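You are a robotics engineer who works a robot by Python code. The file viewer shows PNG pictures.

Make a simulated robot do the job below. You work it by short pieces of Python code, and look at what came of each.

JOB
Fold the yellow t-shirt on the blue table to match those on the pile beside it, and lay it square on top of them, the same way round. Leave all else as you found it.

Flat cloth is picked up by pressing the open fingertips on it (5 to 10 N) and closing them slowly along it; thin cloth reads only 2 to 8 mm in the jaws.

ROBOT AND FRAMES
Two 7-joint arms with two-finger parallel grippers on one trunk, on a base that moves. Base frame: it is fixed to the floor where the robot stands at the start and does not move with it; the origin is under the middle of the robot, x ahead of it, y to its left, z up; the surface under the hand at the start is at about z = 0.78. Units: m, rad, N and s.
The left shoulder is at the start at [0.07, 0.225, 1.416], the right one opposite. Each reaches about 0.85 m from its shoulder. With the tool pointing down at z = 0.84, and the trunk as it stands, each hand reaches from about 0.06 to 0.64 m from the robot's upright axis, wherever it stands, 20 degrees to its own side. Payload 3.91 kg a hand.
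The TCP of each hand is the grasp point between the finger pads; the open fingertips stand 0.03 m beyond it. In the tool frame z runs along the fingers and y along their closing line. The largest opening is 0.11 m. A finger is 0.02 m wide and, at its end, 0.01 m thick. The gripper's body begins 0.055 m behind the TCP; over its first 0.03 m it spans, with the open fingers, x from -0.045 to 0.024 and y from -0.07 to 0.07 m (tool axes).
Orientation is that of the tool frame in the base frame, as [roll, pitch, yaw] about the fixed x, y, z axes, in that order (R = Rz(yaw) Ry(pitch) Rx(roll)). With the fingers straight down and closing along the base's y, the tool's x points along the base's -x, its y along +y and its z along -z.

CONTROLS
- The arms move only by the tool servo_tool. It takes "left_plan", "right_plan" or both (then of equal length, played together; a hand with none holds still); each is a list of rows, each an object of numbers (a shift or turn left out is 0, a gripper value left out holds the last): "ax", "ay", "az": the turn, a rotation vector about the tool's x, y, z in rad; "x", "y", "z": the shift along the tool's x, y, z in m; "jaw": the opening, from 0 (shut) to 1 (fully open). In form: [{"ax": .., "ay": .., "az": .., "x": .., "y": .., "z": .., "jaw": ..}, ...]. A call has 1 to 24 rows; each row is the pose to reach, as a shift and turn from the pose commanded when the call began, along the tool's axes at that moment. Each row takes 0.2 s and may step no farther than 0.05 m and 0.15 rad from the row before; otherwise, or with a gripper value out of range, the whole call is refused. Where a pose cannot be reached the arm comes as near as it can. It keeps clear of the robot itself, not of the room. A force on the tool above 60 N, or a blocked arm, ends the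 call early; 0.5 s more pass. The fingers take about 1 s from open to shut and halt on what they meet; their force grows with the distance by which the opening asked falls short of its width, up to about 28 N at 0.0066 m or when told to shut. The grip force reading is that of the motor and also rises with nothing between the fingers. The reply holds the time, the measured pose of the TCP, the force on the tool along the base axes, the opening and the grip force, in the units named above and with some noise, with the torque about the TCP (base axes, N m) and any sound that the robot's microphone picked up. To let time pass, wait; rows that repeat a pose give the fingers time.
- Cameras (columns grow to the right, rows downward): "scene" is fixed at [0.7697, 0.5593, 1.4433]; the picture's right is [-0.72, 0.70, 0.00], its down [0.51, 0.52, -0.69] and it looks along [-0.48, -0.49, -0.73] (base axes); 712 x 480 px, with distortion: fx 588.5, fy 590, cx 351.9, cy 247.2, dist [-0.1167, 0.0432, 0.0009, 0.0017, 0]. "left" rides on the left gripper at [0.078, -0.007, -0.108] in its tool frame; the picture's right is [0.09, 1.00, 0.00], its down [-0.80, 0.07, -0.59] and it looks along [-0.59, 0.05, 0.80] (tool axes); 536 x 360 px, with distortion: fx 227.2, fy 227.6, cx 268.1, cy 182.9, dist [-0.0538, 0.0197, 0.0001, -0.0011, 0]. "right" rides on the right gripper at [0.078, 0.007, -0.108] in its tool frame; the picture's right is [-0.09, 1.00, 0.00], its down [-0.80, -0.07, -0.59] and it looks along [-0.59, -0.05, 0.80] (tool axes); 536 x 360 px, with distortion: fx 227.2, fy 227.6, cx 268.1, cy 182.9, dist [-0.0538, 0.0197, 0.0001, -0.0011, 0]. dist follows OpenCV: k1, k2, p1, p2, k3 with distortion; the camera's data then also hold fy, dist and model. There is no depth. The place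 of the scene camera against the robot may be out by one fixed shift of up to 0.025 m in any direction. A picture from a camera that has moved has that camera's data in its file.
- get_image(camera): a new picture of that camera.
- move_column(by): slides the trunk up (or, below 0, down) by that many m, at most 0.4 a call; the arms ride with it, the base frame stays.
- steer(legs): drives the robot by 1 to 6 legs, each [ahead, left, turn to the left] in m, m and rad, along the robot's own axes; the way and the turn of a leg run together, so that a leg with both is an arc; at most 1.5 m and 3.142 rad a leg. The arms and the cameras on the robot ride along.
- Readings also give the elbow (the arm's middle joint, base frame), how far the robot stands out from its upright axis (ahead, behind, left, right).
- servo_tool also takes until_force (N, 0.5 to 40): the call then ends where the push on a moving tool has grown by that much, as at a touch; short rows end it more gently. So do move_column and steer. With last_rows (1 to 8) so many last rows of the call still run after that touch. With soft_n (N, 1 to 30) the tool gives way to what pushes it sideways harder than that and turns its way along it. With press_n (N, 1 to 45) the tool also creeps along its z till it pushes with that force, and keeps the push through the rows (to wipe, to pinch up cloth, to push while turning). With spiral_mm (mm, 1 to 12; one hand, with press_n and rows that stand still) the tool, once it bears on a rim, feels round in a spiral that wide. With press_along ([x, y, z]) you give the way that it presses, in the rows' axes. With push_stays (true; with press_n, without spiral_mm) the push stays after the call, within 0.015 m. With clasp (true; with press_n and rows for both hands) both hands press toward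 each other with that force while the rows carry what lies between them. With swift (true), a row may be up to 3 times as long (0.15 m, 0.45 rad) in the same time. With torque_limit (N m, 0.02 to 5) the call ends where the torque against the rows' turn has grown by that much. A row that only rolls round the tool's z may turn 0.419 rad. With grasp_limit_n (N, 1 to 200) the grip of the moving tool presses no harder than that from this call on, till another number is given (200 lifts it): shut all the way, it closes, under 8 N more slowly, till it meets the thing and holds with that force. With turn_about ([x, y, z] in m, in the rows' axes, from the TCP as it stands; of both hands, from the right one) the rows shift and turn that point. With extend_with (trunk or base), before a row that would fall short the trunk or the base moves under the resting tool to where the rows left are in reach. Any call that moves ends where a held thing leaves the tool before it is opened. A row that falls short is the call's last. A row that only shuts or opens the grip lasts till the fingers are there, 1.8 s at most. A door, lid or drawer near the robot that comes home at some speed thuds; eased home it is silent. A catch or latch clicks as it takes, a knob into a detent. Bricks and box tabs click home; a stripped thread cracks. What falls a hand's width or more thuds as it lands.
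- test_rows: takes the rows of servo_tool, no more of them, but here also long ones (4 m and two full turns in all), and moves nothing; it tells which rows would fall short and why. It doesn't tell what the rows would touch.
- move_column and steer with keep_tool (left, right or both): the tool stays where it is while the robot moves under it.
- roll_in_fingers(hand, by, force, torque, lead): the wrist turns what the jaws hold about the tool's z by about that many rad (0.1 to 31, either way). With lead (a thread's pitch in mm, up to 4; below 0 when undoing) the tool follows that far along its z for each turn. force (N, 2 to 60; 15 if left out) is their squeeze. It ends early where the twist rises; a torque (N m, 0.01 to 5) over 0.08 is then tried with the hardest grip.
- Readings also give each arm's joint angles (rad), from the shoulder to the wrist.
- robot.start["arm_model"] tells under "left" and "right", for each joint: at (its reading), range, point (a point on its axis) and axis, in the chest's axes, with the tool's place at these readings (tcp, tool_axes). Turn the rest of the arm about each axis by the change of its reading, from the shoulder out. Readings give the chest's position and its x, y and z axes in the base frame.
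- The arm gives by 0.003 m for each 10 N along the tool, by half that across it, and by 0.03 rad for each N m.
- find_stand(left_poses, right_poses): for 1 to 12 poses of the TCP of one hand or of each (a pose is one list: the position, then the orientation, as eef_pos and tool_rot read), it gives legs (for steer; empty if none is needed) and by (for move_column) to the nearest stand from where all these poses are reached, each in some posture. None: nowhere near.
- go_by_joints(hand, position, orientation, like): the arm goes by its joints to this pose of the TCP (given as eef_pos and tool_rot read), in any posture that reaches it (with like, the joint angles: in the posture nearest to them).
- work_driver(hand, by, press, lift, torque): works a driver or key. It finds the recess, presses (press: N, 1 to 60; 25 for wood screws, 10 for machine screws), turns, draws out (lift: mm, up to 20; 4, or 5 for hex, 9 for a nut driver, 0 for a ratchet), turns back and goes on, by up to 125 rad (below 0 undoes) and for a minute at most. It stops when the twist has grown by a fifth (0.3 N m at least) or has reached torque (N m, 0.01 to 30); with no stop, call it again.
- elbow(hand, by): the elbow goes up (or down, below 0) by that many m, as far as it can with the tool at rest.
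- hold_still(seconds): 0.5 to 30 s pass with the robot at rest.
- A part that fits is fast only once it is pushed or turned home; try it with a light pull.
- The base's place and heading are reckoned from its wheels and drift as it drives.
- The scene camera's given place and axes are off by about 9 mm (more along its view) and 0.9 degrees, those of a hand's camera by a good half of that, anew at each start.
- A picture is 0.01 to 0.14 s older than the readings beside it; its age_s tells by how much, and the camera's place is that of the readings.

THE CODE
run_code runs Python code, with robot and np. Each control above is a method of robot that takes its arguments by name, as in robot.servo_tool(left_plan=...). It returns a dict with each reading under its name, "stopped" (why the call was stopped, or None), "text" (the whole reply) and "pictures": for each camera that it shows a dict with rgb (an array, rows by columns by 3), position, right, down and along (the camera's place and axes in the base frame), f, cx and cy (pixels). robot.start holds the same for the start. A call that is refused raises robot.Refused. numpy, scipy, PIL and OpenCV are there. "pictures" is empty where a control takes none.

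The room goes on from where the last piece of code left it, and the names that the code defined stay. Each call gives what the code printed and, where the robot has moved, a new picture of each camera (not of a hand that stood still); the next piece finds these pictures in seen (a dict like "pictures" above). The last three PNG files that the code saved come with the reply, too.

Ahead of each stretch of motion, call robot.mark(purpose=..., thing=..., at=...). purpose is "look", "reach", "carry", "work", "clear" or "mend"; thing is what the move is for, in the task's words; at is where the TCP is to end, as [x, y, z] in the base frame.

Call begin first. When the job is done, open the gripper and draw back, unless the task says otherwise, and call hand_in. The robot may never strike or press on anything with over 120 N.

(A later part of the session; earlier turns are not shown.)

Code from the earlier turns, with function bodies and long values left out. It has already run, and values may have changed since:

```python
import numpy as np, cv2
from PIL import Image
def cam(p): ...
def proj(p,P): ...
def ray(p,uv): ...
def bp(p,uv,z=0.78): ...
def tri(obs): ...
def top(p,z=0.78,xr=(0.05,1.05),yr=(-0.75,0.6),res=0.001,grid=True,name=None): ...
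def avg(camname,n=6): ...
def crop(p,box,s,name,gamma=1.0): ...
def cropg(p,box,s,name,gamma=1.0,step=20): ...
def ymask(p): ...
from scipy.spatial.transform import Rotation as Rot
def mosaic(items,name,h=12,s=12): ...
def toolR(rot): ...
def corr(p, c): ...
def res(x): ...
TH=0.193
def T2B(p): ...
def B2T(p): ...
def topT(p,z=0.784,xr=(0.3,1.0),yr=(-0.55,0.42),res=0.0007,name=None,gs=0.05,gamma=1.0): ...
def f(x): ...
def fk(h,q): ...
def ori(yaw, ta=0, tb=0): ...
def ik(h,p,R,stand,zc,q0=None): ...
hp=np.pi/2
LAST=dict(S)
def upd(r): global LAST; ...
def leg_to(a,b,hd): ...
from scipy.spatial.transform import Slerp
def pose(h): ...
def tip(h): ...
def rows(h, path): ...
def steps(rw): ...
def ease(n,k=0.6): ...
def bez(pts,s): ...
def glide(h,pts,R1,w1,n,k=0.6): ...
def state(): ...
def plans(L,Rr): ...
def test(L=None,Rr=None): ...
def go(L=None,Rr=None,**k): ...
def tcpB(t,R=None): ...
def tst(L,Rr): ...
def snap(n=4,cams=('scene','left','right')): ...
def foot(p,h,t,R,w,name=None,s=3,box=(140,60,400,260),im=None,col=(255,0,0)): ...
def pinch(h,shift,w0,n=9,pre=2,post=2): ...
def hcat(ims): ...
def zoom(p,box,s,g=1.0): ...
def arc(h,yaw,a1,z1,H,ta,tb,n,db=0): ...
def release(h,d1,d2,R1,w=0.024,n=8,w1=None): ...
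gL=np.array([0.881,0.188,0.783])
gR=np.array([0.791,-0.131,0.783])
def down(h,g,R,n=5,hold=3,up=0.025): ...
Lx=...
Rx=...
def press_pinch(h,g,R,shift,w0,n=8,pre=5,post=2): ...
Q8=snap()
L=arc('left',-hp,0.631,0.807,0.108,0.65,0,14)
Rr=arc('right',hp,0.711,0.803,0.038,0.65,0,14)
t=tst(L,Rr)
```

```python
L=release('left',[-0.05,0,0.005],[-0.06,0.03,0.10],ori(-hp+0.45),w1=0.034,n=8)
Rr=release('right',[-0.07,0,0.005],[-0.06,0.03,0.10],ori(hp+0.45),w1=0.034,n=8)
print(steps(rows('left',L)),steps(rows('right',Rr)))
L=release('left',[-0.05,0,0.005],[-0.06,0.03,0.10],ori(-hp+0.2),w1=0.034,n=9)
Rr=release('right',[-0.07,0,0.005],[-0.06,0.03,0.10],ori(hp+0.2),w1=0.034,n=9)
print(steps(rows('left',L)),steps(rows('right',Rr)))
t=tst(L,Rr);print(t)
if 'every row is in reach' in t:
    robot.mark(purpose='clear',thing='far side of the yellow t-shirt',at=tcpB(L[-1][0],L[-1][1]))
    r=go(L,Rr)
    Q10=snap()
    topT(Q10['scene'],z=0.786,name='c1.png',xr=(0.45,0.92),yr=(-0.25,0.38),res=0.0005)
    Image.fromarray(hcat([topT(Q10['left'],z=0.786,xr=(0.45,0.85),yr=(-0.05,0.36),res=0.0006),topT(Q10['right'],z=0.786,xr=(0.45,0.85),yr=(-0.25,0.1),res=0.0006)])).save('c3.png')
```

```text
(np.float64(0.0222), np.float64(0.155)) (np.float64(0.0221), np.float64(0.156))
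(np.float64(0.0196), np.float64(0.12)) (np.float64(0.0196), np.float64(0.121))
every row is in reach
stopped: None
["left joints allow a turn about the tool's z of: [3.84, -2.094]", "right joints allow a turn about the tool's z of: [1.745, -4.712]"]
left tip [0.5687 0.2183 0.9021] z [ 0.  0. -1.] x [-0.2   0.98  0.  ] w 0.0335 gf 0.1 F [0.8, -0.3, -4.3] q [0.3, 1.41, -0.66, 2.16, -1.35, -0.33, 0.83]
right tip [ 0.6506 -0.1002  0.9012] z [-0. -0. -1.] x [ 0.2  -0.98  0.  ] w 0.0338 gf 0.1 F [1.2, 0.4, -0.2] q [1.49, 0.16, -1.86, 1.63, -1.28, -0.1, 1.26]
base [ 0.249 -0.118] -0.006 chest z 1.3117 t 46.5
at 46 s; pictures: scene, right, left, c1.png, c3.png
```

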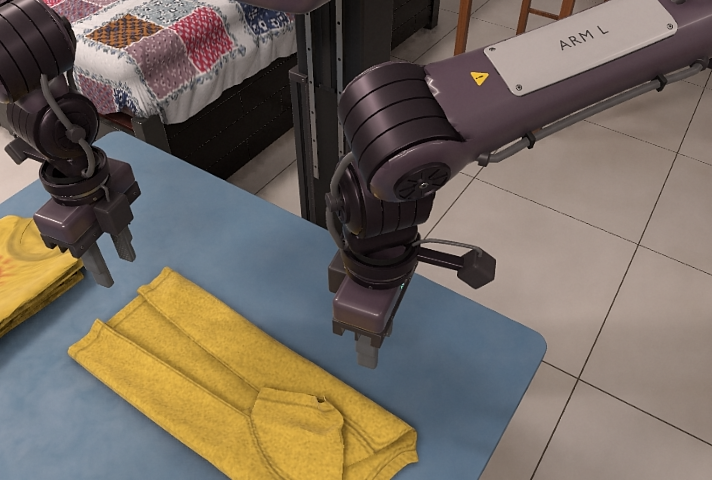

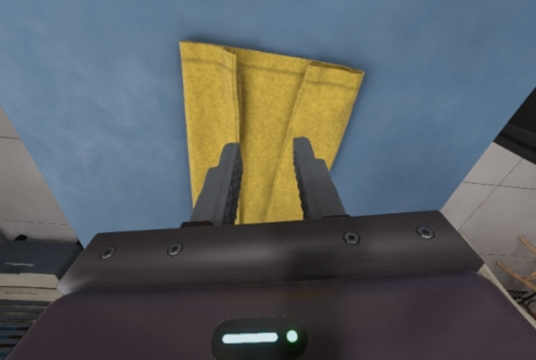

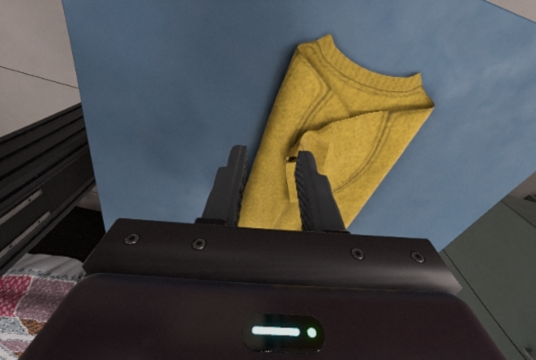

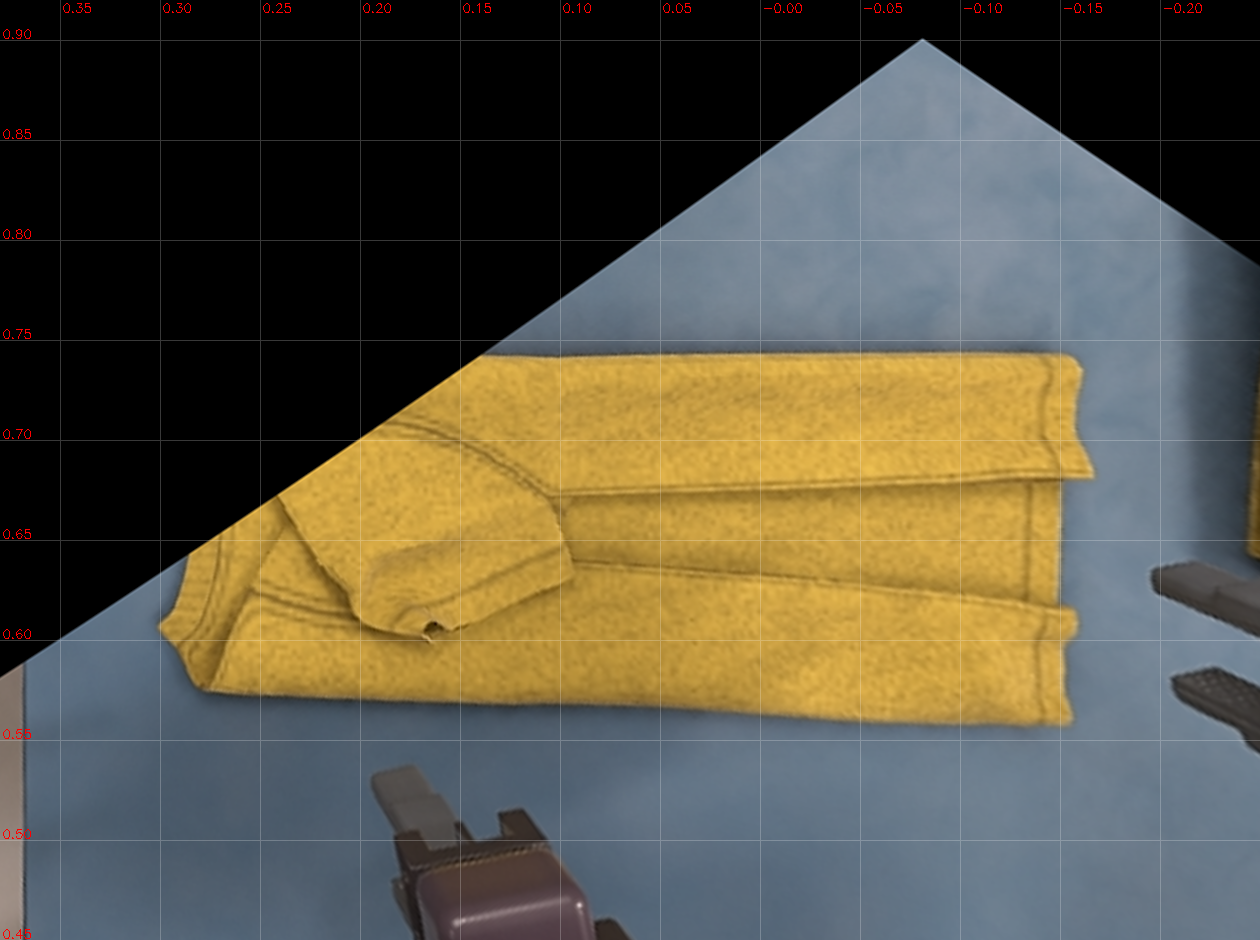

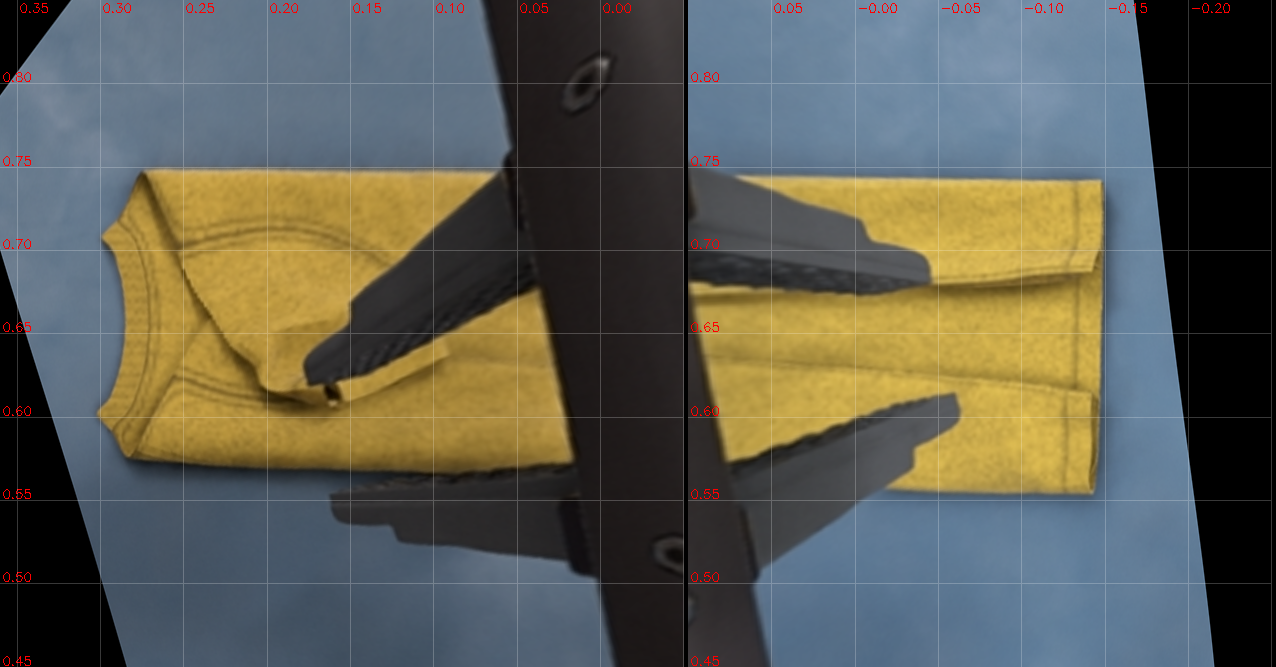

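```python
def cur_stand():
    x,y,hd=LAST['robot x, y, heading']; p=B2T([x,y,0]); return (p[0],p[1],hd-TH)
def emu(path,stand,dz=0):
    c=cur_stand(); Rz=Rot.from_euler('z',c[2]-stand[2]).as_matrix()
    return [(Rz@(np.array(t,float)-[stand[0],stand[1],0])+[c[0],c[1],-dz],Rz@R,w) for t,R,w in path]
def half_keys(v=0.12,v2=0.2,tb=0.6):
    bs=[(0.27,0.86,0,v),(0.27,0.783,0,v),(0.24,0.82,0.1,v),(0.17,0.85,0.35,v2),(0.07,0.855,0.5,v2),(-0.03,0.845,tb,v2),(-0.11,0.81,tb,v2),(-0.16,0.83,tb,v2)]
    L=[([0.59,b,z],ori(0,vv,t),None) for b,z,t,vv in bs]
    R=[([0.727,b-0.008,z],ori(np.pi,-vv,t),None) for b,z,t,vv in bs]
    return L,R
import time
Lk,Rk=half_keys()
for st,dz in [((0.25,-0.02,0.5),0),((0.28,-0.05,0.5),0),((0.28,-0.08,0.6),-0.04),((0.28,-0.12,0.7),-0.06),((0.28,-0.02,0.25),0),((0.22,-0.02,0.5),-0.06)]:
    print(st,dz,tst(emu(Lk,st,dz),emu(Rk,st,dz)))
```

```text
(0.25, -0.02, 0.5) 0 left hand would fall short: row 5, 6, 7, 8 (row 5: the arm would meet the robot's body; short by 0.046 m and 0.07 rad; no clear posture reaches the last pose from here; it does with the base 0.0 m ahead and -0.45 to the left; with extend_with the robot looks for a place from which the rows are in reach)
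(0.28, -0.05, 0.5) 0 left hand would fall short: row 5, 6, 7, 8 (row 5: joint 5, 7 at its end (1 is at the shoulder); short by 0.064 m and 0.105 rad; no clear posture reaches the last pose from here; it does with the base -0.212 m ahead and -0.212 to the left; with extend_with the robot looks for a place from which the rows are in reach)
right hand would fall short: row 2 (row 2: the arm would meet the robot's body; short by 0.037 m and 0.0 rad; another posture of the arm reaches the last pose; with extend_with the robot looks for a place from which the rows are in reach)
(0.28, -0.08, 0.6) -0.04 left hand would fall short: row 5, 6, 7, 8 (row 5: joint 5, 7 at its end (1 is at the shoulder); short by 0.04 m and 0.07 rad; no clear posture reaches the last pose from here; it does with the base -0.141 m ahead and -0.141 to the left; with extend_with the robot looks for a place from which the rows are in reach)
(0.28, -0.12, 0.7) -0.06 left hand would fall short: row 5, 6, 7, 8 (row 5: the arm would meet the robot's body; short by 0.013 m and 0.017 rad; no clear posture reaches the last pose from here; it does with the base -0.141 m ahead and -0.141 to the left; with extend_with the robot looks for a place from which the rows are in reach)
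(0.28, -0.02, 0.25) 0 left hand would fall short: row 4, 5, 6, 7, 8 (row 4: joint 5, 7 at its end (1 is at the shoulder); short by 0.016 m and 0.052 rad; no clear posture reaches the last pose from here; it does with the base 0.0 m ahead and -0.3 to the left; with extend_with the robot looks for a place from which the rows are in reach)
right hand would fall short: row 1, 2, 3 (row 1: joint 2 at its end (1 is at the shoulder); short by 0.044 m and 0.262 rad; another posture of the arm reaches the last pose; with extend_with the robot looks for a place from which the rows are in reach)
(0.22, -0.02, 0.5) -0.06 left hand would fall short: row 5, 6, 7, 8 (row 5: the arm would meet the robot's body; short by 0.049 m and 0.07 rad; no clear posture reaches the last pose from here; it does with the base 0.0 m ahead and -0.45 to the left; with extend_with the robot looks for a place from which the rows are in reach)
at 46 s; pictures: scene
```

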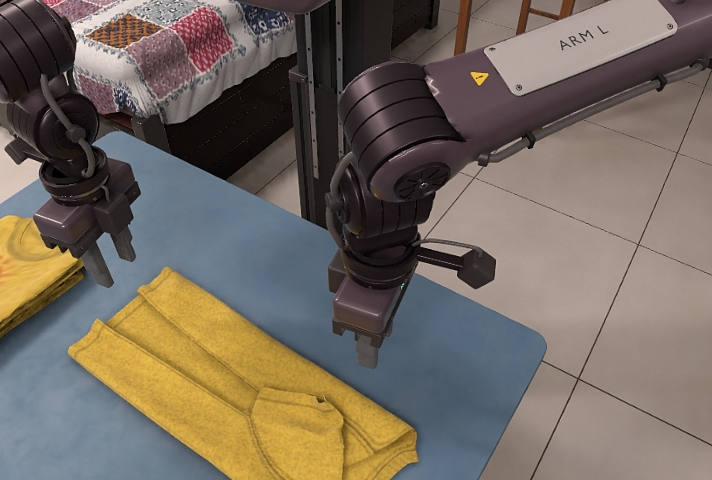

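```python
def pair(b,z,t,v,aL=0.59,aR=0.727):
    return ([aL,b,z],ori(0,v,t),None),([aR,b-0.008,z],ori(np.pi,-v,t),None)
def short(t): 
    import re
    return ' | '.join(re.sub(r'; (no clear|another|with extend|it does).*','',l) for l in t.split('\n'))
def trial(s1,db,tb,v=0.12,v2=0.2,dz=0):
    s2=(s1[0],s1[1]-db,s1[2])
    A=[pair(0.27,0.86,0,v),pair(0.27,0.783,0,v),pair(0.24,0.82,0.05,v),pair(0.19,0.845,tb*0.5,v2)]
    B=[pair(0.19-db,0.845,tb*0.5,v2),pair(-0.08,0.835,tb,v2),pair(-0.115,0.81,tb,v2),pair(-0.16,0.815,tb,v2)]
    L=emu([p[0] for p in A],s1,dz)+emu([p[0] for p in B],s2,dz); R=emu([p[1] for p in A],s1,dz)+emu([p[1] for p in B],s2,dz)
    return short(tst(L,R))
t0=time.time()
for s1,db in [((0.22,0.0,0.5),0.22),((0.22,0.0,0.35),0.22),((0.22,0.03,0.25),0.25),((0.18,0.03,0.4),0.28),((0.2,0.03,0.1),0.26)]:
    for tb in (0.2,0.5):
        print(s1,db,tb,trial(s1,db,tb))
print(time.time()-t0)
```

```text
(0.22, 0.0, 0.5) 0.22 0.2 right hand would fall short: row 2 (row 2: joint 3 at its end (1 is at the shoulder); short by 0.007 m and 0.0 rad
(0.22, 0.0, 0.5) 0.22 0.5 left hand would fall short: row 6, 7, 8 (row 6: the arm would meet the robot's body; short by 0.009 m and 0.035 rad | right hand would fall short: row 2 (row 2: joint 3 at its end (1 is at the shoulder); short by 0.007 m and 0.0 rad
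(0.22, 0.0, 0.35) 0.22 0.2 right hand would fall short: row 1, 2 (row 1: the arm would meet the robot's body; short by 0.021 m and 0.122 rad
(0.22, 0.0, 0.35) 0.22 0.5 left hand would fall short: row 7, 8 (row 7: the arm would meet the robot's body; short by 0.02 m and 0.0 rad | right hand would fall short: row 1, 2 (row 1: the arm would meet the robot's body; short by 0.021 m and 0.122 rad
(0.22, 0.03, 0.25) 0.25 0.2 right hand would fall short: row 1, 2, 3 (row 1: the arm would meet the robot's body; short by 0.029 m and 0.175 rad
(0.22, 0.03, 0.25) 0.25 0.5 left hand would fall short: row 6, 7, 8 (row 6: joint 5, 7 at its end (1 is at the shoulder); short by 0.015 m and 0.122 rad | right hand would fall short: row 1, 2, 3 (row 1: the arm would meet the robot's body; short by 0.029 m and 0.175 rad
(0.18, 0.03, 0.4) 0.28 0.2 right hand would fall short: row 1, 2 (row 1: joint 3 at its end (1 is at the shoulder); short by 0.004 m and 0.017 rad
(0.18, 0.03, 0.4) 0.28 0.5 left hand would fall short: row 7, 8 (row 7: the arm would meet the robot's body; short by 0.008 m and 0.0 rad | right hand would fall short: row 1, 2 (row 1: joint 3 at its end (1 is at the shoulder); short by 0.004 m and 0.017 rad
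(0.2, 0.03, 0.1) 0.26 0.2 right hand would fall short: row 1, 2, 3, 4, 5 (row 1: the arm would meet the robot's body; short by 0.083 m and 0.471 rad
(0.2, 0.03, 0.1) 0.26 0.5 left hand would fall short: row 6, 7, 8 (row 6: joint 5, 7 at its end (1 is at the shoulder); short by 0.013 m and 0.175 rad | right hand would fall short: row 1, 2, 3, 4 (row 1: the arm would meet the robot's body; short by 0.083 m and 0.471 rad
17.813158750534058
at 46 s; pictures: scene
```

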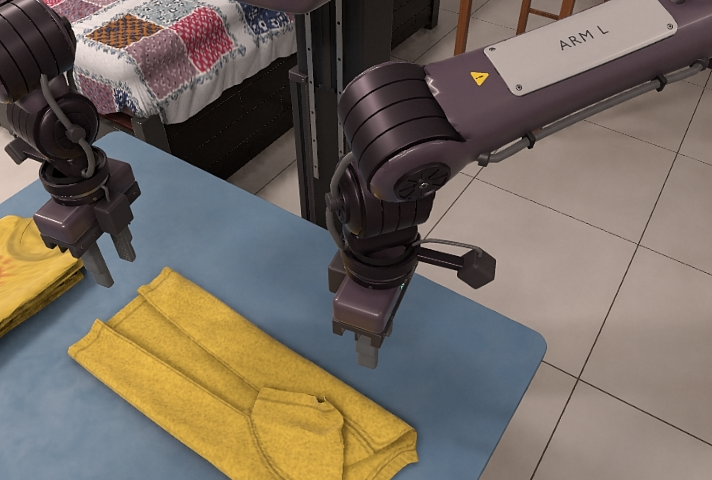

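```python
for s1,db,dz in [((0.24,0.0,0.5),0.19,0),((0.24,0.0,0.5),0.19,-0.05),((0.20,0.0,0.5),0.215,-0.05),((0.20,-0.02,0.55),0.195,-0.08),((0.16,0.0,0.5),0.255,-0.1)]:
    for tb,v,v2 in ((0.3,0.08,0.12),(0.45,0.08,0.12),(0.3,0.05,0.05)):
        print(s1,db,dz,tb,v,v2,trial(s1,db,tb,v,v2,dz))
```

```text
(0.24, 0.0, 0.5) 0.19 0 0.3 0.08 0.12 left hand would fall short: row 7, 8 (row 7: the arm would meet the robot's body; short by 0.02 m and 0.0 rad
(0.24, 0.0, 0.5) 0.19 0 0.45 0.08 0.12 left hand would fall short: row 6, 7, 8 (row 6: the arm would meet the robot's body; short by 0.019 m and 0.052 rad
(0.24, 0.0, 0.5) 0.19 0 0.3 0.05 0.05 left hand would fall short: row 7, 8 (row 7: the arm would meet the robot's body; short by 0.031 m and 0.0 rad
(0.24, 0.0, 0.5) 0.19 -0.05 0.3 0.08 0.12 left hand would fall short: row 7, 8 (row 7: the arm would meet the robot's body; short by 0.019 m and 0.0 rad
(0.24, 0.0, 0.5) 0.19 -0.05 0.45 0.08 0.12 left hand would fall short: row 6, 7, 8 (row 6: the arm would meet the robot's body; short by 0.022 m and 0.052 rad
(0.24, 0.0, 0.5) 0.19 -0.05 0.3 0.05 0.05 left hand would fall short: row 7, 8 (row 7: the arm would meet the robot's body; short by 0.022 m and 0.0 rad
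(0.2, 0.0, 0.5) 0.215 -0.05 0.3 0.08 0.12 left hand would fall short: row 8 (row 8: the arm would meet the robot's body; short by 0.045 m and 0.0 rad
(0.2, 0.0, 0.5) 0.215 -0.05 0.45 0.08 0.12 left hand would fall short: row 6, 7, 8 (row 6: the arm would meet the robot's body; short by 0.009 m and 0.035 rad
(0.2, 0.0, 0.5) 0.215 -0.05 0.3 0.05 0.05 left hand would fall short: row 7, 8 (row 7: the arm would meet the robot's body; short by 0.009 m and 0.0 rad
(0.2, -0.02, 0.55) 0.195 -0.08 0.3 0.08 0.12 left hand would fall short: row 7, 8 (row 7: the arm would meet the robot's body; short by 0.022 m and 0.0 rad
(0.2, -0.02, 0.55) 0.195 -0.08 0.45 0.08 0.12 left hand would fall short: row 6, 7, 8 (row 6: the arm would meet the robot's body; short by 0.019 m and 0.052 rad
(0.2, -0.02, 0.55) 0.195 -0.08 0.3 0.05 0.05 left hand would fall short: row 7, 8 (row 7: the arm would meet the robot's body; short by 0.032 m and 0.0 rad
(0.16, 0.0, 0.5) 0.255 -0.1 0.3 0.08 0.12 left hand would fall short: row 8 (row 8: the arm would meet the robot's body; short by 0.021 m and 0.0 rad
(0.16, 0.0, 0.5) 0.255 -0.1 0.45 0.08 0.12 left hand would fall short: row 7, 8 (row 7: the arm would meet the robot's body; short by 0.043 m and 0.0 rad
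(0.16, 0.0, 0.5) 0.255 -0.1 0.3 0.05 0.05 left hand would fall short: row 8 (row 8: the arm would meet the robot's body; short by 0.034 m and 0.0 rad
at 46 s; pictures: scene
```

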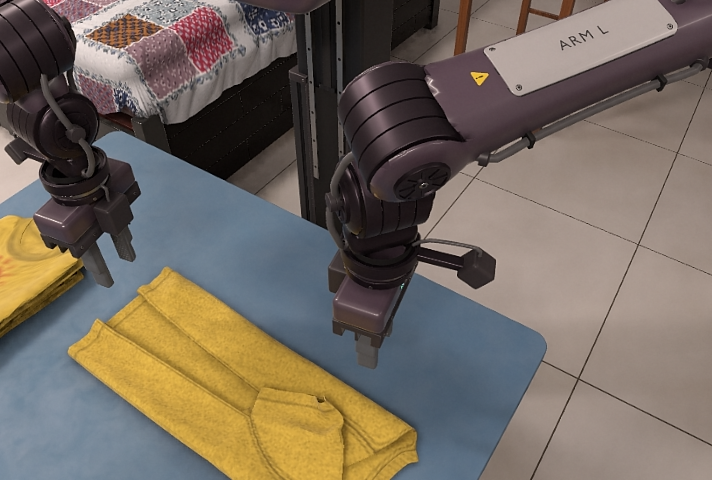

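```python
for s1,db,dz in [((0.18,0.07,0.33),0.30,-0.05),((0.20,0.06,0.33),0.275,-0.03),((0.18,0.07,0.25),0.30,-0.05),((0.16,0.07,0.35),0.32,-0.08)]:
    for tb,v,v2 in ((0.3,0.08,0.15),(0.45,0.08,0.15)):
        print(s1,db,dz,tb,v,v2,trial(s1,db,tb,v,v2,dz))
s1=(0.24,0.0,0.5)
for sep in (0.137,0.11,0.08,0.04):
    A=[pair(0.27,0.86,0,0,aL=0.727-sep)]
    print(sep,tst(emu([p[0] for p in A],s1),emu([p[1] for p in A],s1)))
```

```text
(0.18, 0.07, 0.33) 0.3 -0.05 0.3 0.08 0.15 every row is in reach
(0.18, 0.07, 0.33) 0.3 -0.05 0.45 0.08 0.15 left hand would fall short: row 8 (row 8: the arm would meet the robot's body; short by 0.034 m and 0.0 rad
(0.2, 0.06, 0.33) 0.275 -0.03 0.3 0.08 0.15 every row is in reach
(0.2, 0.06, 0.33) 0.275 -0.03 0.45 0.08 0.15 left hand would fall short: row 8 (row 8: the arm would meet the robot's body; short by 0.044 m and 0.0 rad
(0.18, 0.07, 0.25) 0.3 -0.05 0.3 0.08 0.15 right hand would fall short: row 2 (row 2: the arm would meet the robot's body; short by 0.065 m and 0.0 rad
(0.18, 0.07, 0.25) 0.3 -0.05 0.45 0.08 0.15 left hand would fall short: row 8 (row 8: the arm would meet the robot's body; short by 0.008 m and 0.0 rad | right hand would fall short: row 2 (row 2: the arm would meet the robot's body; short by 0.065 m and 0.0 rad
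(0.16, 0.07, 0.35) 0.32 -0.08 0.3 0.08 0.15 every row is in reach
(0.16, 0.07, 0.35) 0.32 -0.08 0.45 0.08 0.15 left hand would fall short: row 8 (row 8: the arm would meet the robot's body; short by 0.023 m and 0.0 rad
0.137 every row is in reach
0.11 left hand would fall short: row 1 (row 1: the arm would meet the other arm; short by 0.011 m and 0.035 rad; the last pose is in reach with the trunk moved by -0.4 m; with extend_with the robot looks for a place from which the rows are in reach)
0.08 left hand would fall short: row 1 (row 1: the arm would meet the other arm; short by 0.048 m and 0.122 rad; the last pose is in reach with the trunk moved by -0.3 m; with extend_with the robot looks for a place from which the rows are in reach)
0.04 left hand would fall short: row 1 (row 1: the arm would meet the other arm; short by 0.089 m and 0.192 rad; another posture of the arm reaches the last pose; with extend_with the robot looks for a place from which the rows are in reach)
at 46 s; pictures: scene
```

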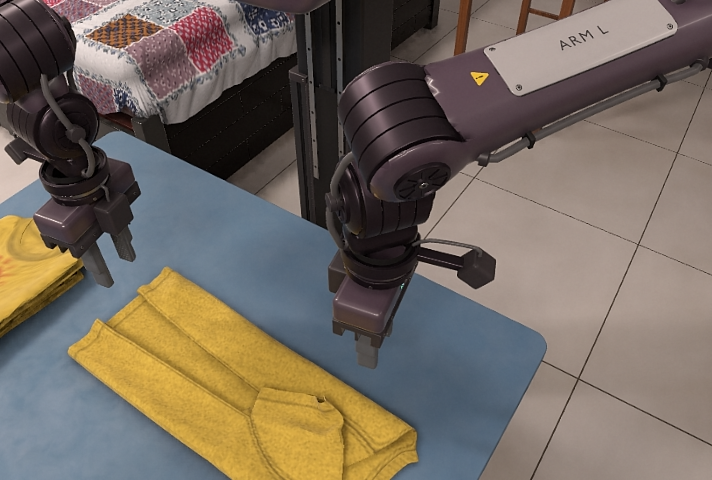

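```python
sA=(0.18,0.07,0.335); dz=-0.05; db=0.30; sB=(sA[0],sA[1]-db,sA[2])
pl,pr=pair(0.27,0.87,0,0.05)
(pl2,),(pr2,)=emu([pl],sA),emu([pr],sA)
print(pl2[0],pr2[0])
L=glide('left',[tip('left')+[0.03,-0.1,0],pl2[0]],pl2[1],0.03,12,0.6); Rr=glide('right',[pr2[0]+[-0.03,0,0.02],pr2[0]],pr2[1],0.03,12,0.6)
print(steps(rows('left',L)),steps(rows('right',Rr)))
A=[pair(0.27,0.783,0,0.05),pair(0.24,0.82,0.05,0.08),pair(0.21,0.84,0.15,0.15)]
B=[pair(-0.115,0.81,0.3,0.15),pair(-0.16,0.815,0.3,0.15)]
Lx=L+emu([p[0] for p in A],sA,dz)+emu([p[0] for p in B],sB,dz); Rx=Rr+emu([p[1] for p in A],sA,dz)+emu([p[1] for p in B],sB,dz)
t=tst(Lx,Rx);print(t)
if 'every row is in reach' in t:
    robot.mark(purpose='reach',thing='shoulders of the yellow t-shirt',at=tcpB(pl[0]))
    r=go(L,Rr)
    leg=leg_to(*sA);print(leg)
    r=upd(robot.steer(legs=[leg]));print(r['stopped']);state()
```

```text
[ 0.70188809 -0.06701435  0.87      ] [ 0.82832429 -0.12037058  0.87      ]
(np.float64(0.0372), np.float64(0.114)) (np.float64(0.0234), np.float64(0.114))
every row is in reach
stopped: None
["left joints allow a turn about the tool's z of: [5.76, -0.698]", "right joints allow a turn about the tool's z of: [3.84, -0.873]"]
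left tip [ 0.7015 -0.0668  0.8693] z [ 0.04 -0.02 -1.  ] x [-0.94  0.34 -0.04] w 0.0295 gf 0.0 F [0.6, -0.1, -1.7] q [1.35, 0.38, -1.77, 1.58, -1.25, -0.24, 2.42]
right tip [ 0.828  -0.122   0.8696] z [-0.04  0.02 -1.  ] x [ 0.94 -0.34 -0.05] w 0.0299 gf 0.0 F [1.8, -0.2, 1.5] q [1.49, -0.18, -2.23, 0.69, -1.08, 0.47, -0.23]
base [ 0.249 -0.118] -0.006 chest z 1.3131 t 50.3
[-0.03701321256761048, 0.19803276503124495, 0.341]
None
left tip [0.5903 0.2681 0.8695] z [ 0.05 -0.   -1.  ] x [-1.   -0.   -0.04] w 0.0295 gf 0.0 F [1.5, 0.9, -1.7] q [1.35, 0.38, -1.77, 1.58, -1.25, -0.24, 2.42]
right tip [0.7277 0.2592 0.8696] z [-0.05  0.   -1.  ] x [ 1.    0.   -0.05] w 0.0299 gf 0.1 F [0.2, -1.0, 0.7] q [1.49, -0.18, -2.23, 0.68, -1.08, 0.47, -0.24]
base [0.182 0.064] 0.345 chest z 1.3131 t 52.5
at 53 s; pictures: scene, right, left
```

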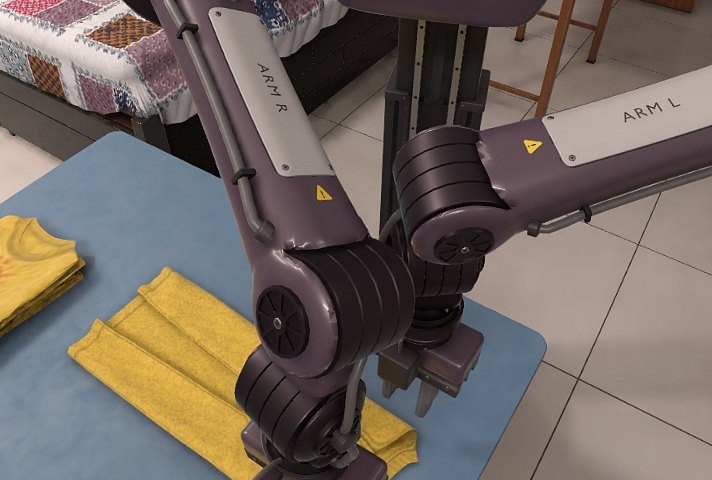

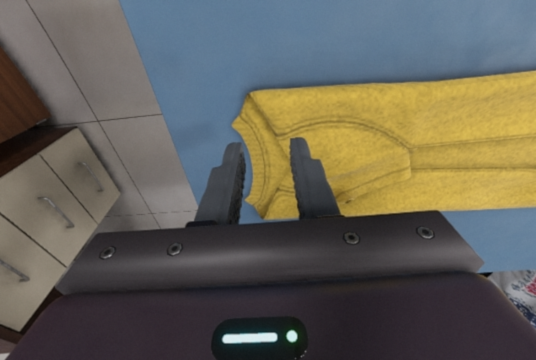

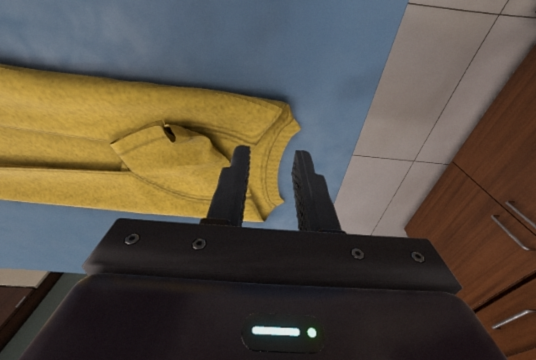

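```python
Q11=snap()
r=upd(robot.move_column(by=-0.05));print(r['stopped']);state()
Q12=snap()
Image.fromarray(hcat([topT(Q12['left'],z=0.786,xr=(0.5,0.8),yr=(0.05,0.39),res=0.00045),topT(Q12['right'],z=0.786,xr=(0.5,0.8),yr=(0.05,0.39),res=0.00045)])).save('c3.png')
Image.fromarray(hcat([topT(Q11['left'],z=0.786,xr=(0.5,0.8),yr=(0.05,0.39),res=0.00045),topT(Q11['right'],z=0.786,xr=(0.5,0.8),yr=(0.05,0.39),res=0.00045)])).save('c2.png')
```

```text
None
left tip [0.5901 0.2674 0.8202] z [ 0.04 -0.   -1.  ] x [-1.   -0.   -0.04] w 0.0295 gf 0.0 F [0.1, 0.2, -0.4] q [1.35, 0.38, -1.77, 1.58, -1.26, -0.24, 2.42]
right tip [0.7275 0.2582 0.8209] z [-0.05  0.   -1.  ] x [ 1.   -0.   -0.05] w 0.0299 gf 0.0 F [1.0, 1.2, 1.5] q [1.5, -0.18, -2.23, 0.69, -1.07, 0.47, -0.23]
base [0.182 0.064] 0.345 chest z 1.2629 t 53.8
at 54 s; pictures: scene, right, left, c3.png, c2.png
```

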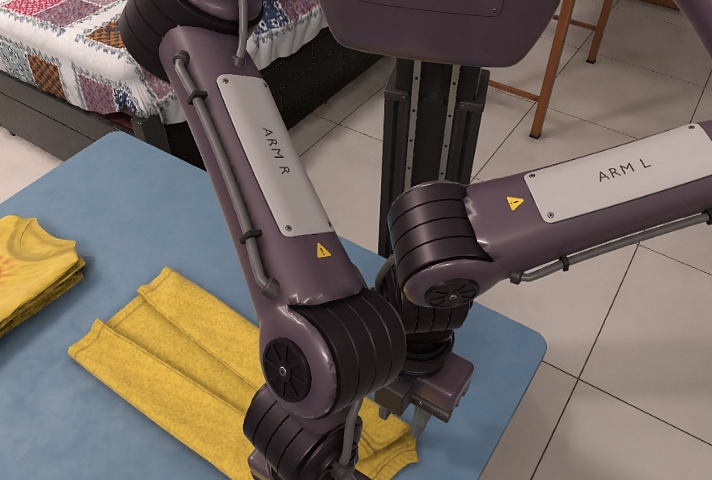

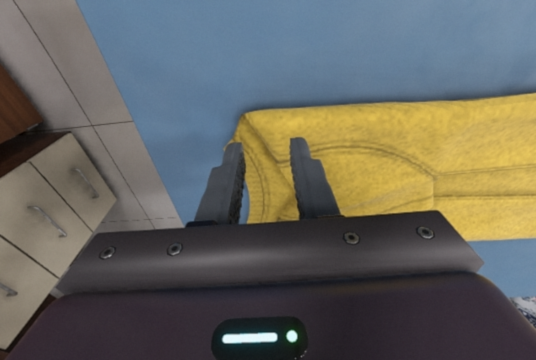

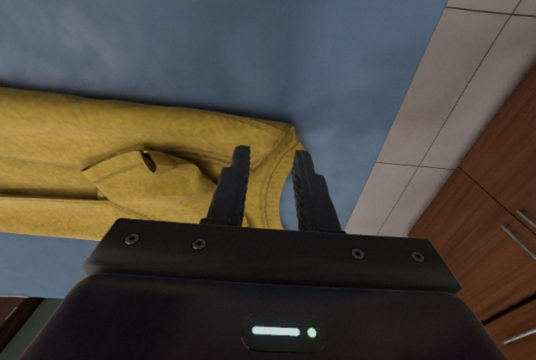

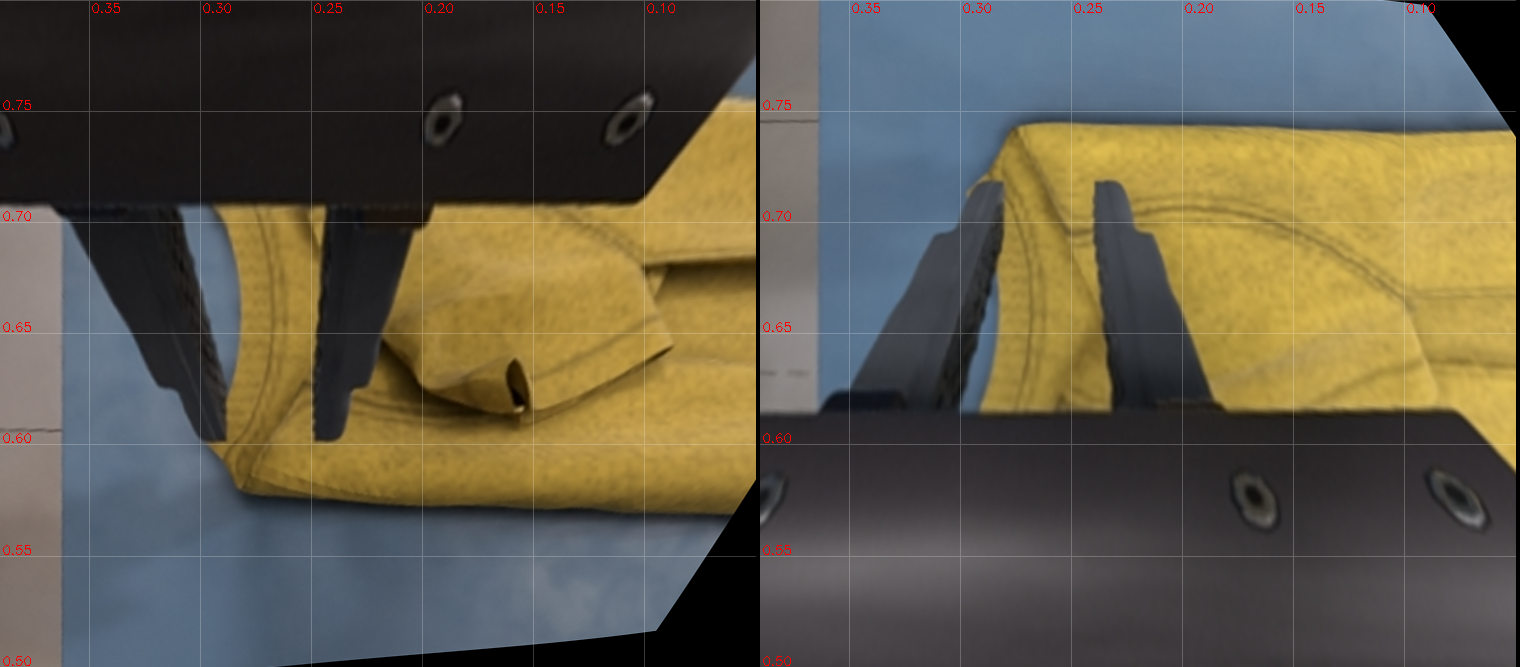

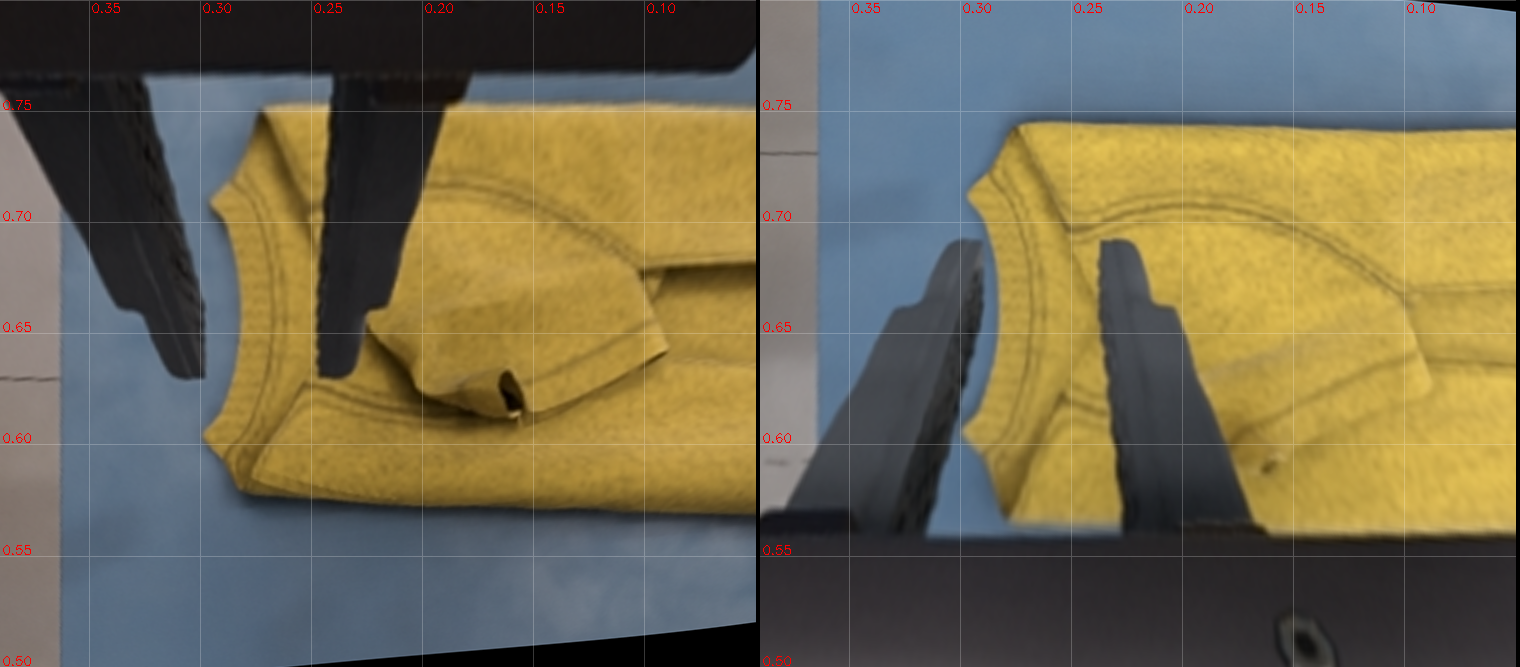

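```python
gL=np.array([0.593,0.261,0.7835]); gR=np.array([0.729,0.255,0.7835])
RL=ori(0,0.05,-0.025); RR=ori(np.pi,-0.05,-0.025)
L=down('left',gL+[0,0,0.006],RL,n=4,hold=0,up=0.012);Rr=down('right',gR+[0,0,0.006],RR,n=4,hold=0,up=0.012)
PL=press_pinch('left',gL,RL,[0,-0.013,0],0.03);PR=press_pinch('right',gR,RR,[0,-0.013,0],0.03)
t=tst(L+PL,Rr+PR);print(t)
if 'every row is in reach' in t:
    robot.mark(purpose='reach',thing='shoulders of the yellow t-shirt',at=tcpB(gL))
    r=go(L,Rr)
    robot.mark(purpose='work',thing='pinch up the shoulders of the yellow t-shirt',at=tcpB(gL+[0,-0.013,0]))
    r=go(PL,PR,press_n=7)
    Q13=snap()
    Image.fromarray(hcat([zoom(Q13['left'],(190,80,350,230),5,0.8),zoom(Q13['right'],(190,80,350,230),5,0.8)])).save('c2.png')
    topT(Q13['scene'],z=0.786,name='c1.png',xr=(0.45,0.92),yr=(-0.25,0.38),res=0.0005)
```

```text
every row is in reach
stopped: None
["left joints allow a turn about the tool's z of: [5.76, -0.698]", "right joints allow a turn about the tool's z of: [0.524, -0.175]"]
left tip [0.5935 0.2613 0.7889] z [ 0.05 -0.03 -1.  ] x [-1.    0.   -0.05] w 0.0295 gf 0.0 F [0.0, 0.6, -1.9] q [1.29, 0.36, -1.79, 1.51, -1.18, -0.26, 2.35]
right tip [0.7296 0.2566 0.7884] z [-0.05 -0.02 -1.  ] x [ 1.   -0.   -0.05] w 0.0299 gf 0.1 F [2.9, -0.3, 2.9] q [1.38, -0.29, -2.37, 0.47, -1.04, 0.58, -0.26]
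base [0.182 0.064] 0.345 chest z 1.2629 t 54.9
stopped: None
["left joints allow a turn about the tool's z of: [5.76, -0.698]", "right joints allow a turn about the tool's z of: [1.745, -0.698]"]
left tip [0.5941 0.2485 0.7839] z [ 0.05 -0.02 -1.  ] x [-1.   -0.   -0.05] w 0.0025 gf 21.2 F [0.7, 3.8, 7.2] q [1.27, 0.32, -1.79, 1.48, -1.18, -0.28, 2.37]
right tip [0.7285 0.2418 0.784 ] z [-0.04 -0.02 -1.  ] x [ 1.    0.   -0.04] w 0.0032 gf 27.9 F [-0.7, 1.9, 6.6] q [1.41, -0.2, -2.29, 0.6, -1.04, 0.48, -0.26]
base [0.182 0.064] 0.345 chest z 1.2628 t 58.2
at 58 s; pictures: scene, right, left, c2.png, c1.png
```

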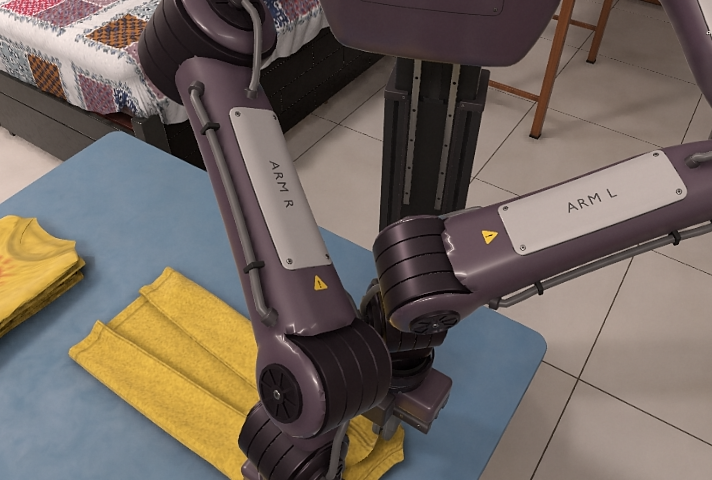

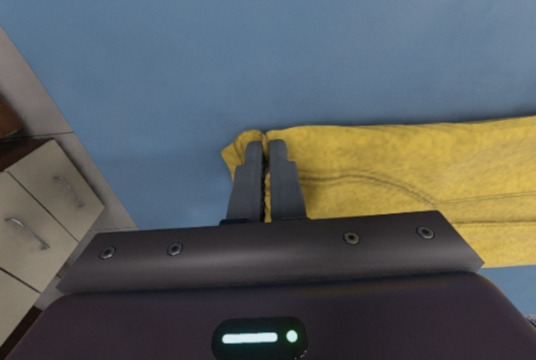

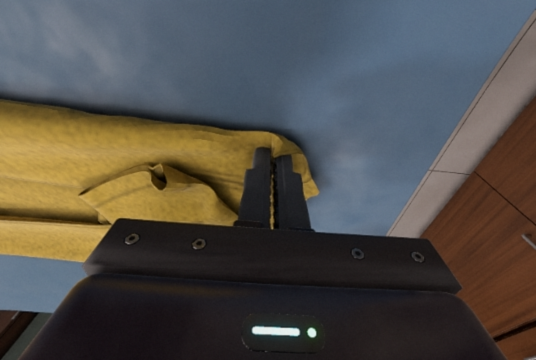

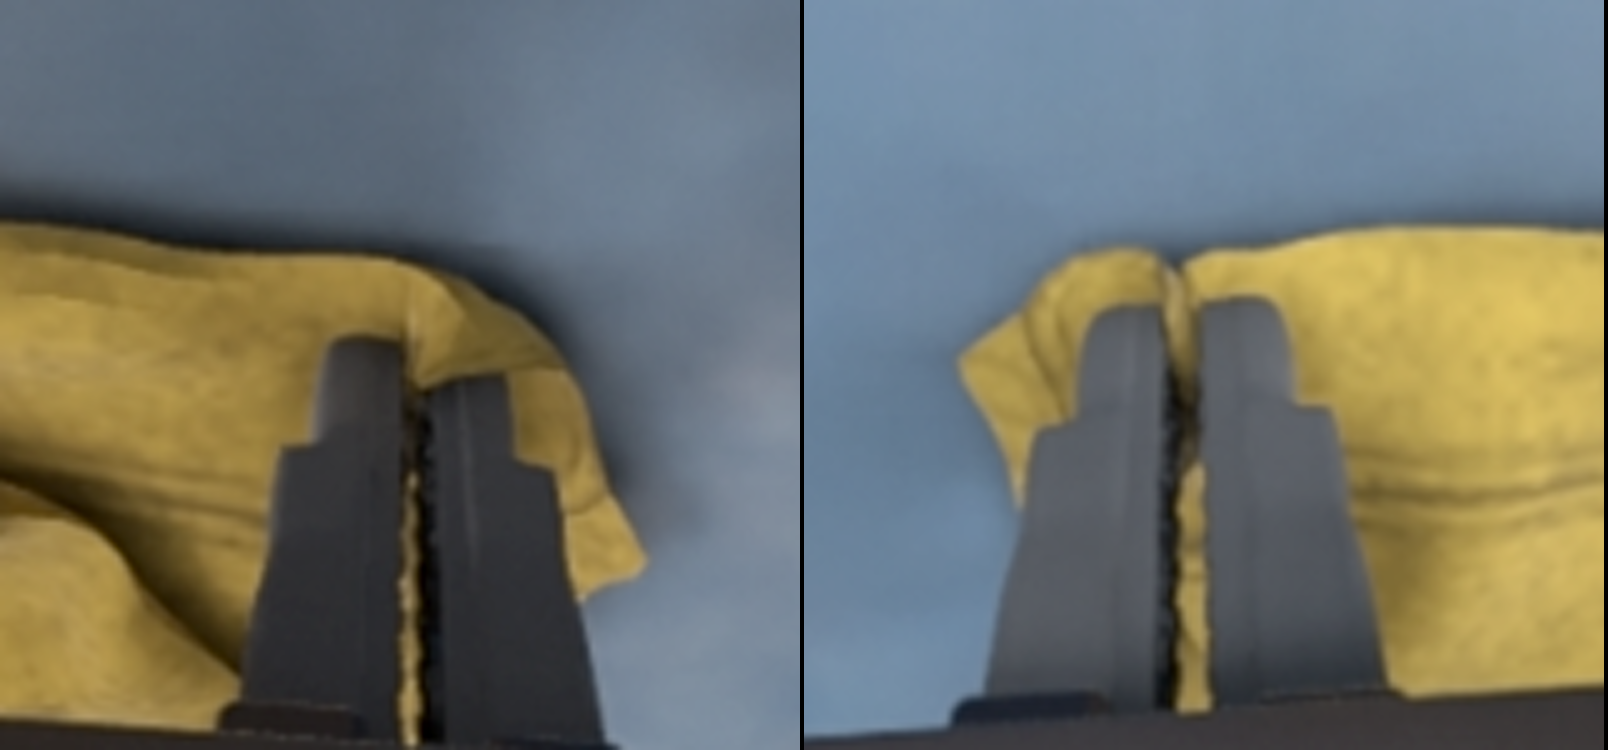

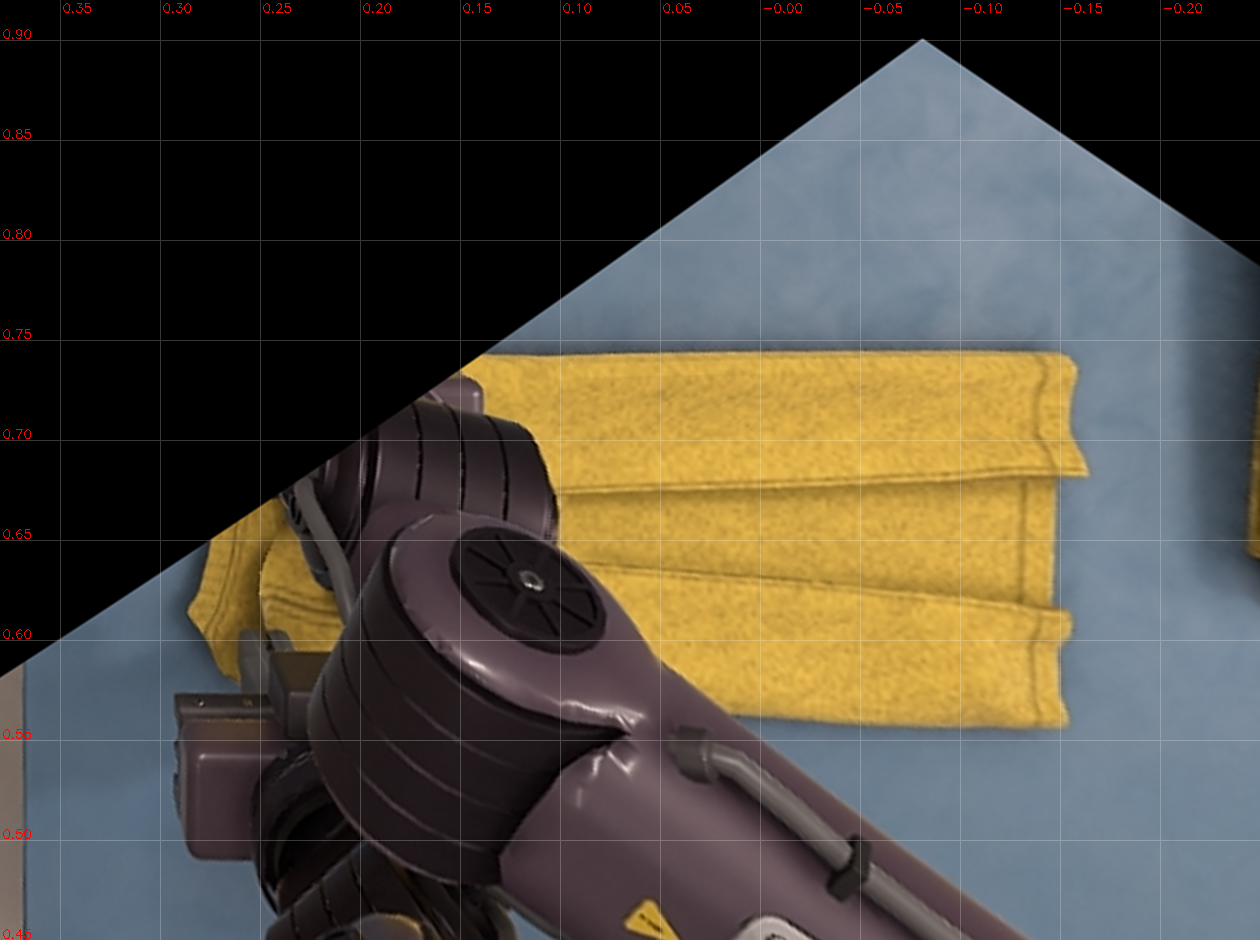

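```python
def seg(h,ctrl,R1,n,k=0.5,w=None):
    t0=tip(h); sl=Slerp([0,1],Rot.from_matrix([pose(h)[1],R1]))
    return [(bez([t0]+[t0+np.array(c) for c in ctrl],s),sl(min(s,1)).as_matrix(),w) for s in ease(n,k)]
ctrl=[[0,0,0.05],[0,-0.045,0.068]]
L=seg('left',ctrl,ori(0,0.12,0.18),6);Rr=seg('right',ctrl,ori(np.pi,-0.12,0.18),6)
t=tst(L,Rr);print(t)
if 'every row is in reach' in t:
    robot.mark(purpose='work',thing='fold the yellow t-shirt in half, shoulders onto the hem',at=tcpB([0.66,-0.105,0.805]))
    r=go(L,Rr)
    Q14=snap()
    Image.fromarray(hcat([zoom(Q14['left'],(160,60,360,230),4,0.7),zoom(Q14['right'],(180,60,380,230),4,0.8)])).save('c2.png')
    crop(Q14['scene'],(200,280,460,480),5,'c1.png',0.8)
```

```text
every row is in reach
stopped: None
["left joints allow a turn about the tool's z of: [4.014, -0.175]", "right joints allow a turn about the tool's z of: [3.665, -3.142]"]
left tip [0.5931 0.2023 0.8482] z [ 0.12  0.18 -0.98] x [-0.99  0.01 -0.12] w 0.0025 gf 20.9 F [2.5, 0.2, -1.4] q [1.52, 0.05, -1.93, 1.58, -1.34, -0.23, 2.78]
right tip [0.7285 0.1965 0.8499] z [-0.12  0.17 -0.98] x [ 0.99  0.01 -0.12] w 0.0032 gf 28.3 F [-0.6, -0.5, 1.3] q [1.58, 0.26, -2.05, 1.17, -0.99, 0.35, -0.25]
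base [0.182 0.064] 0.345 chest z 1.2628 t 60.6
at 61 s; pictures: scene, right, left, c2.png, c1.png
```

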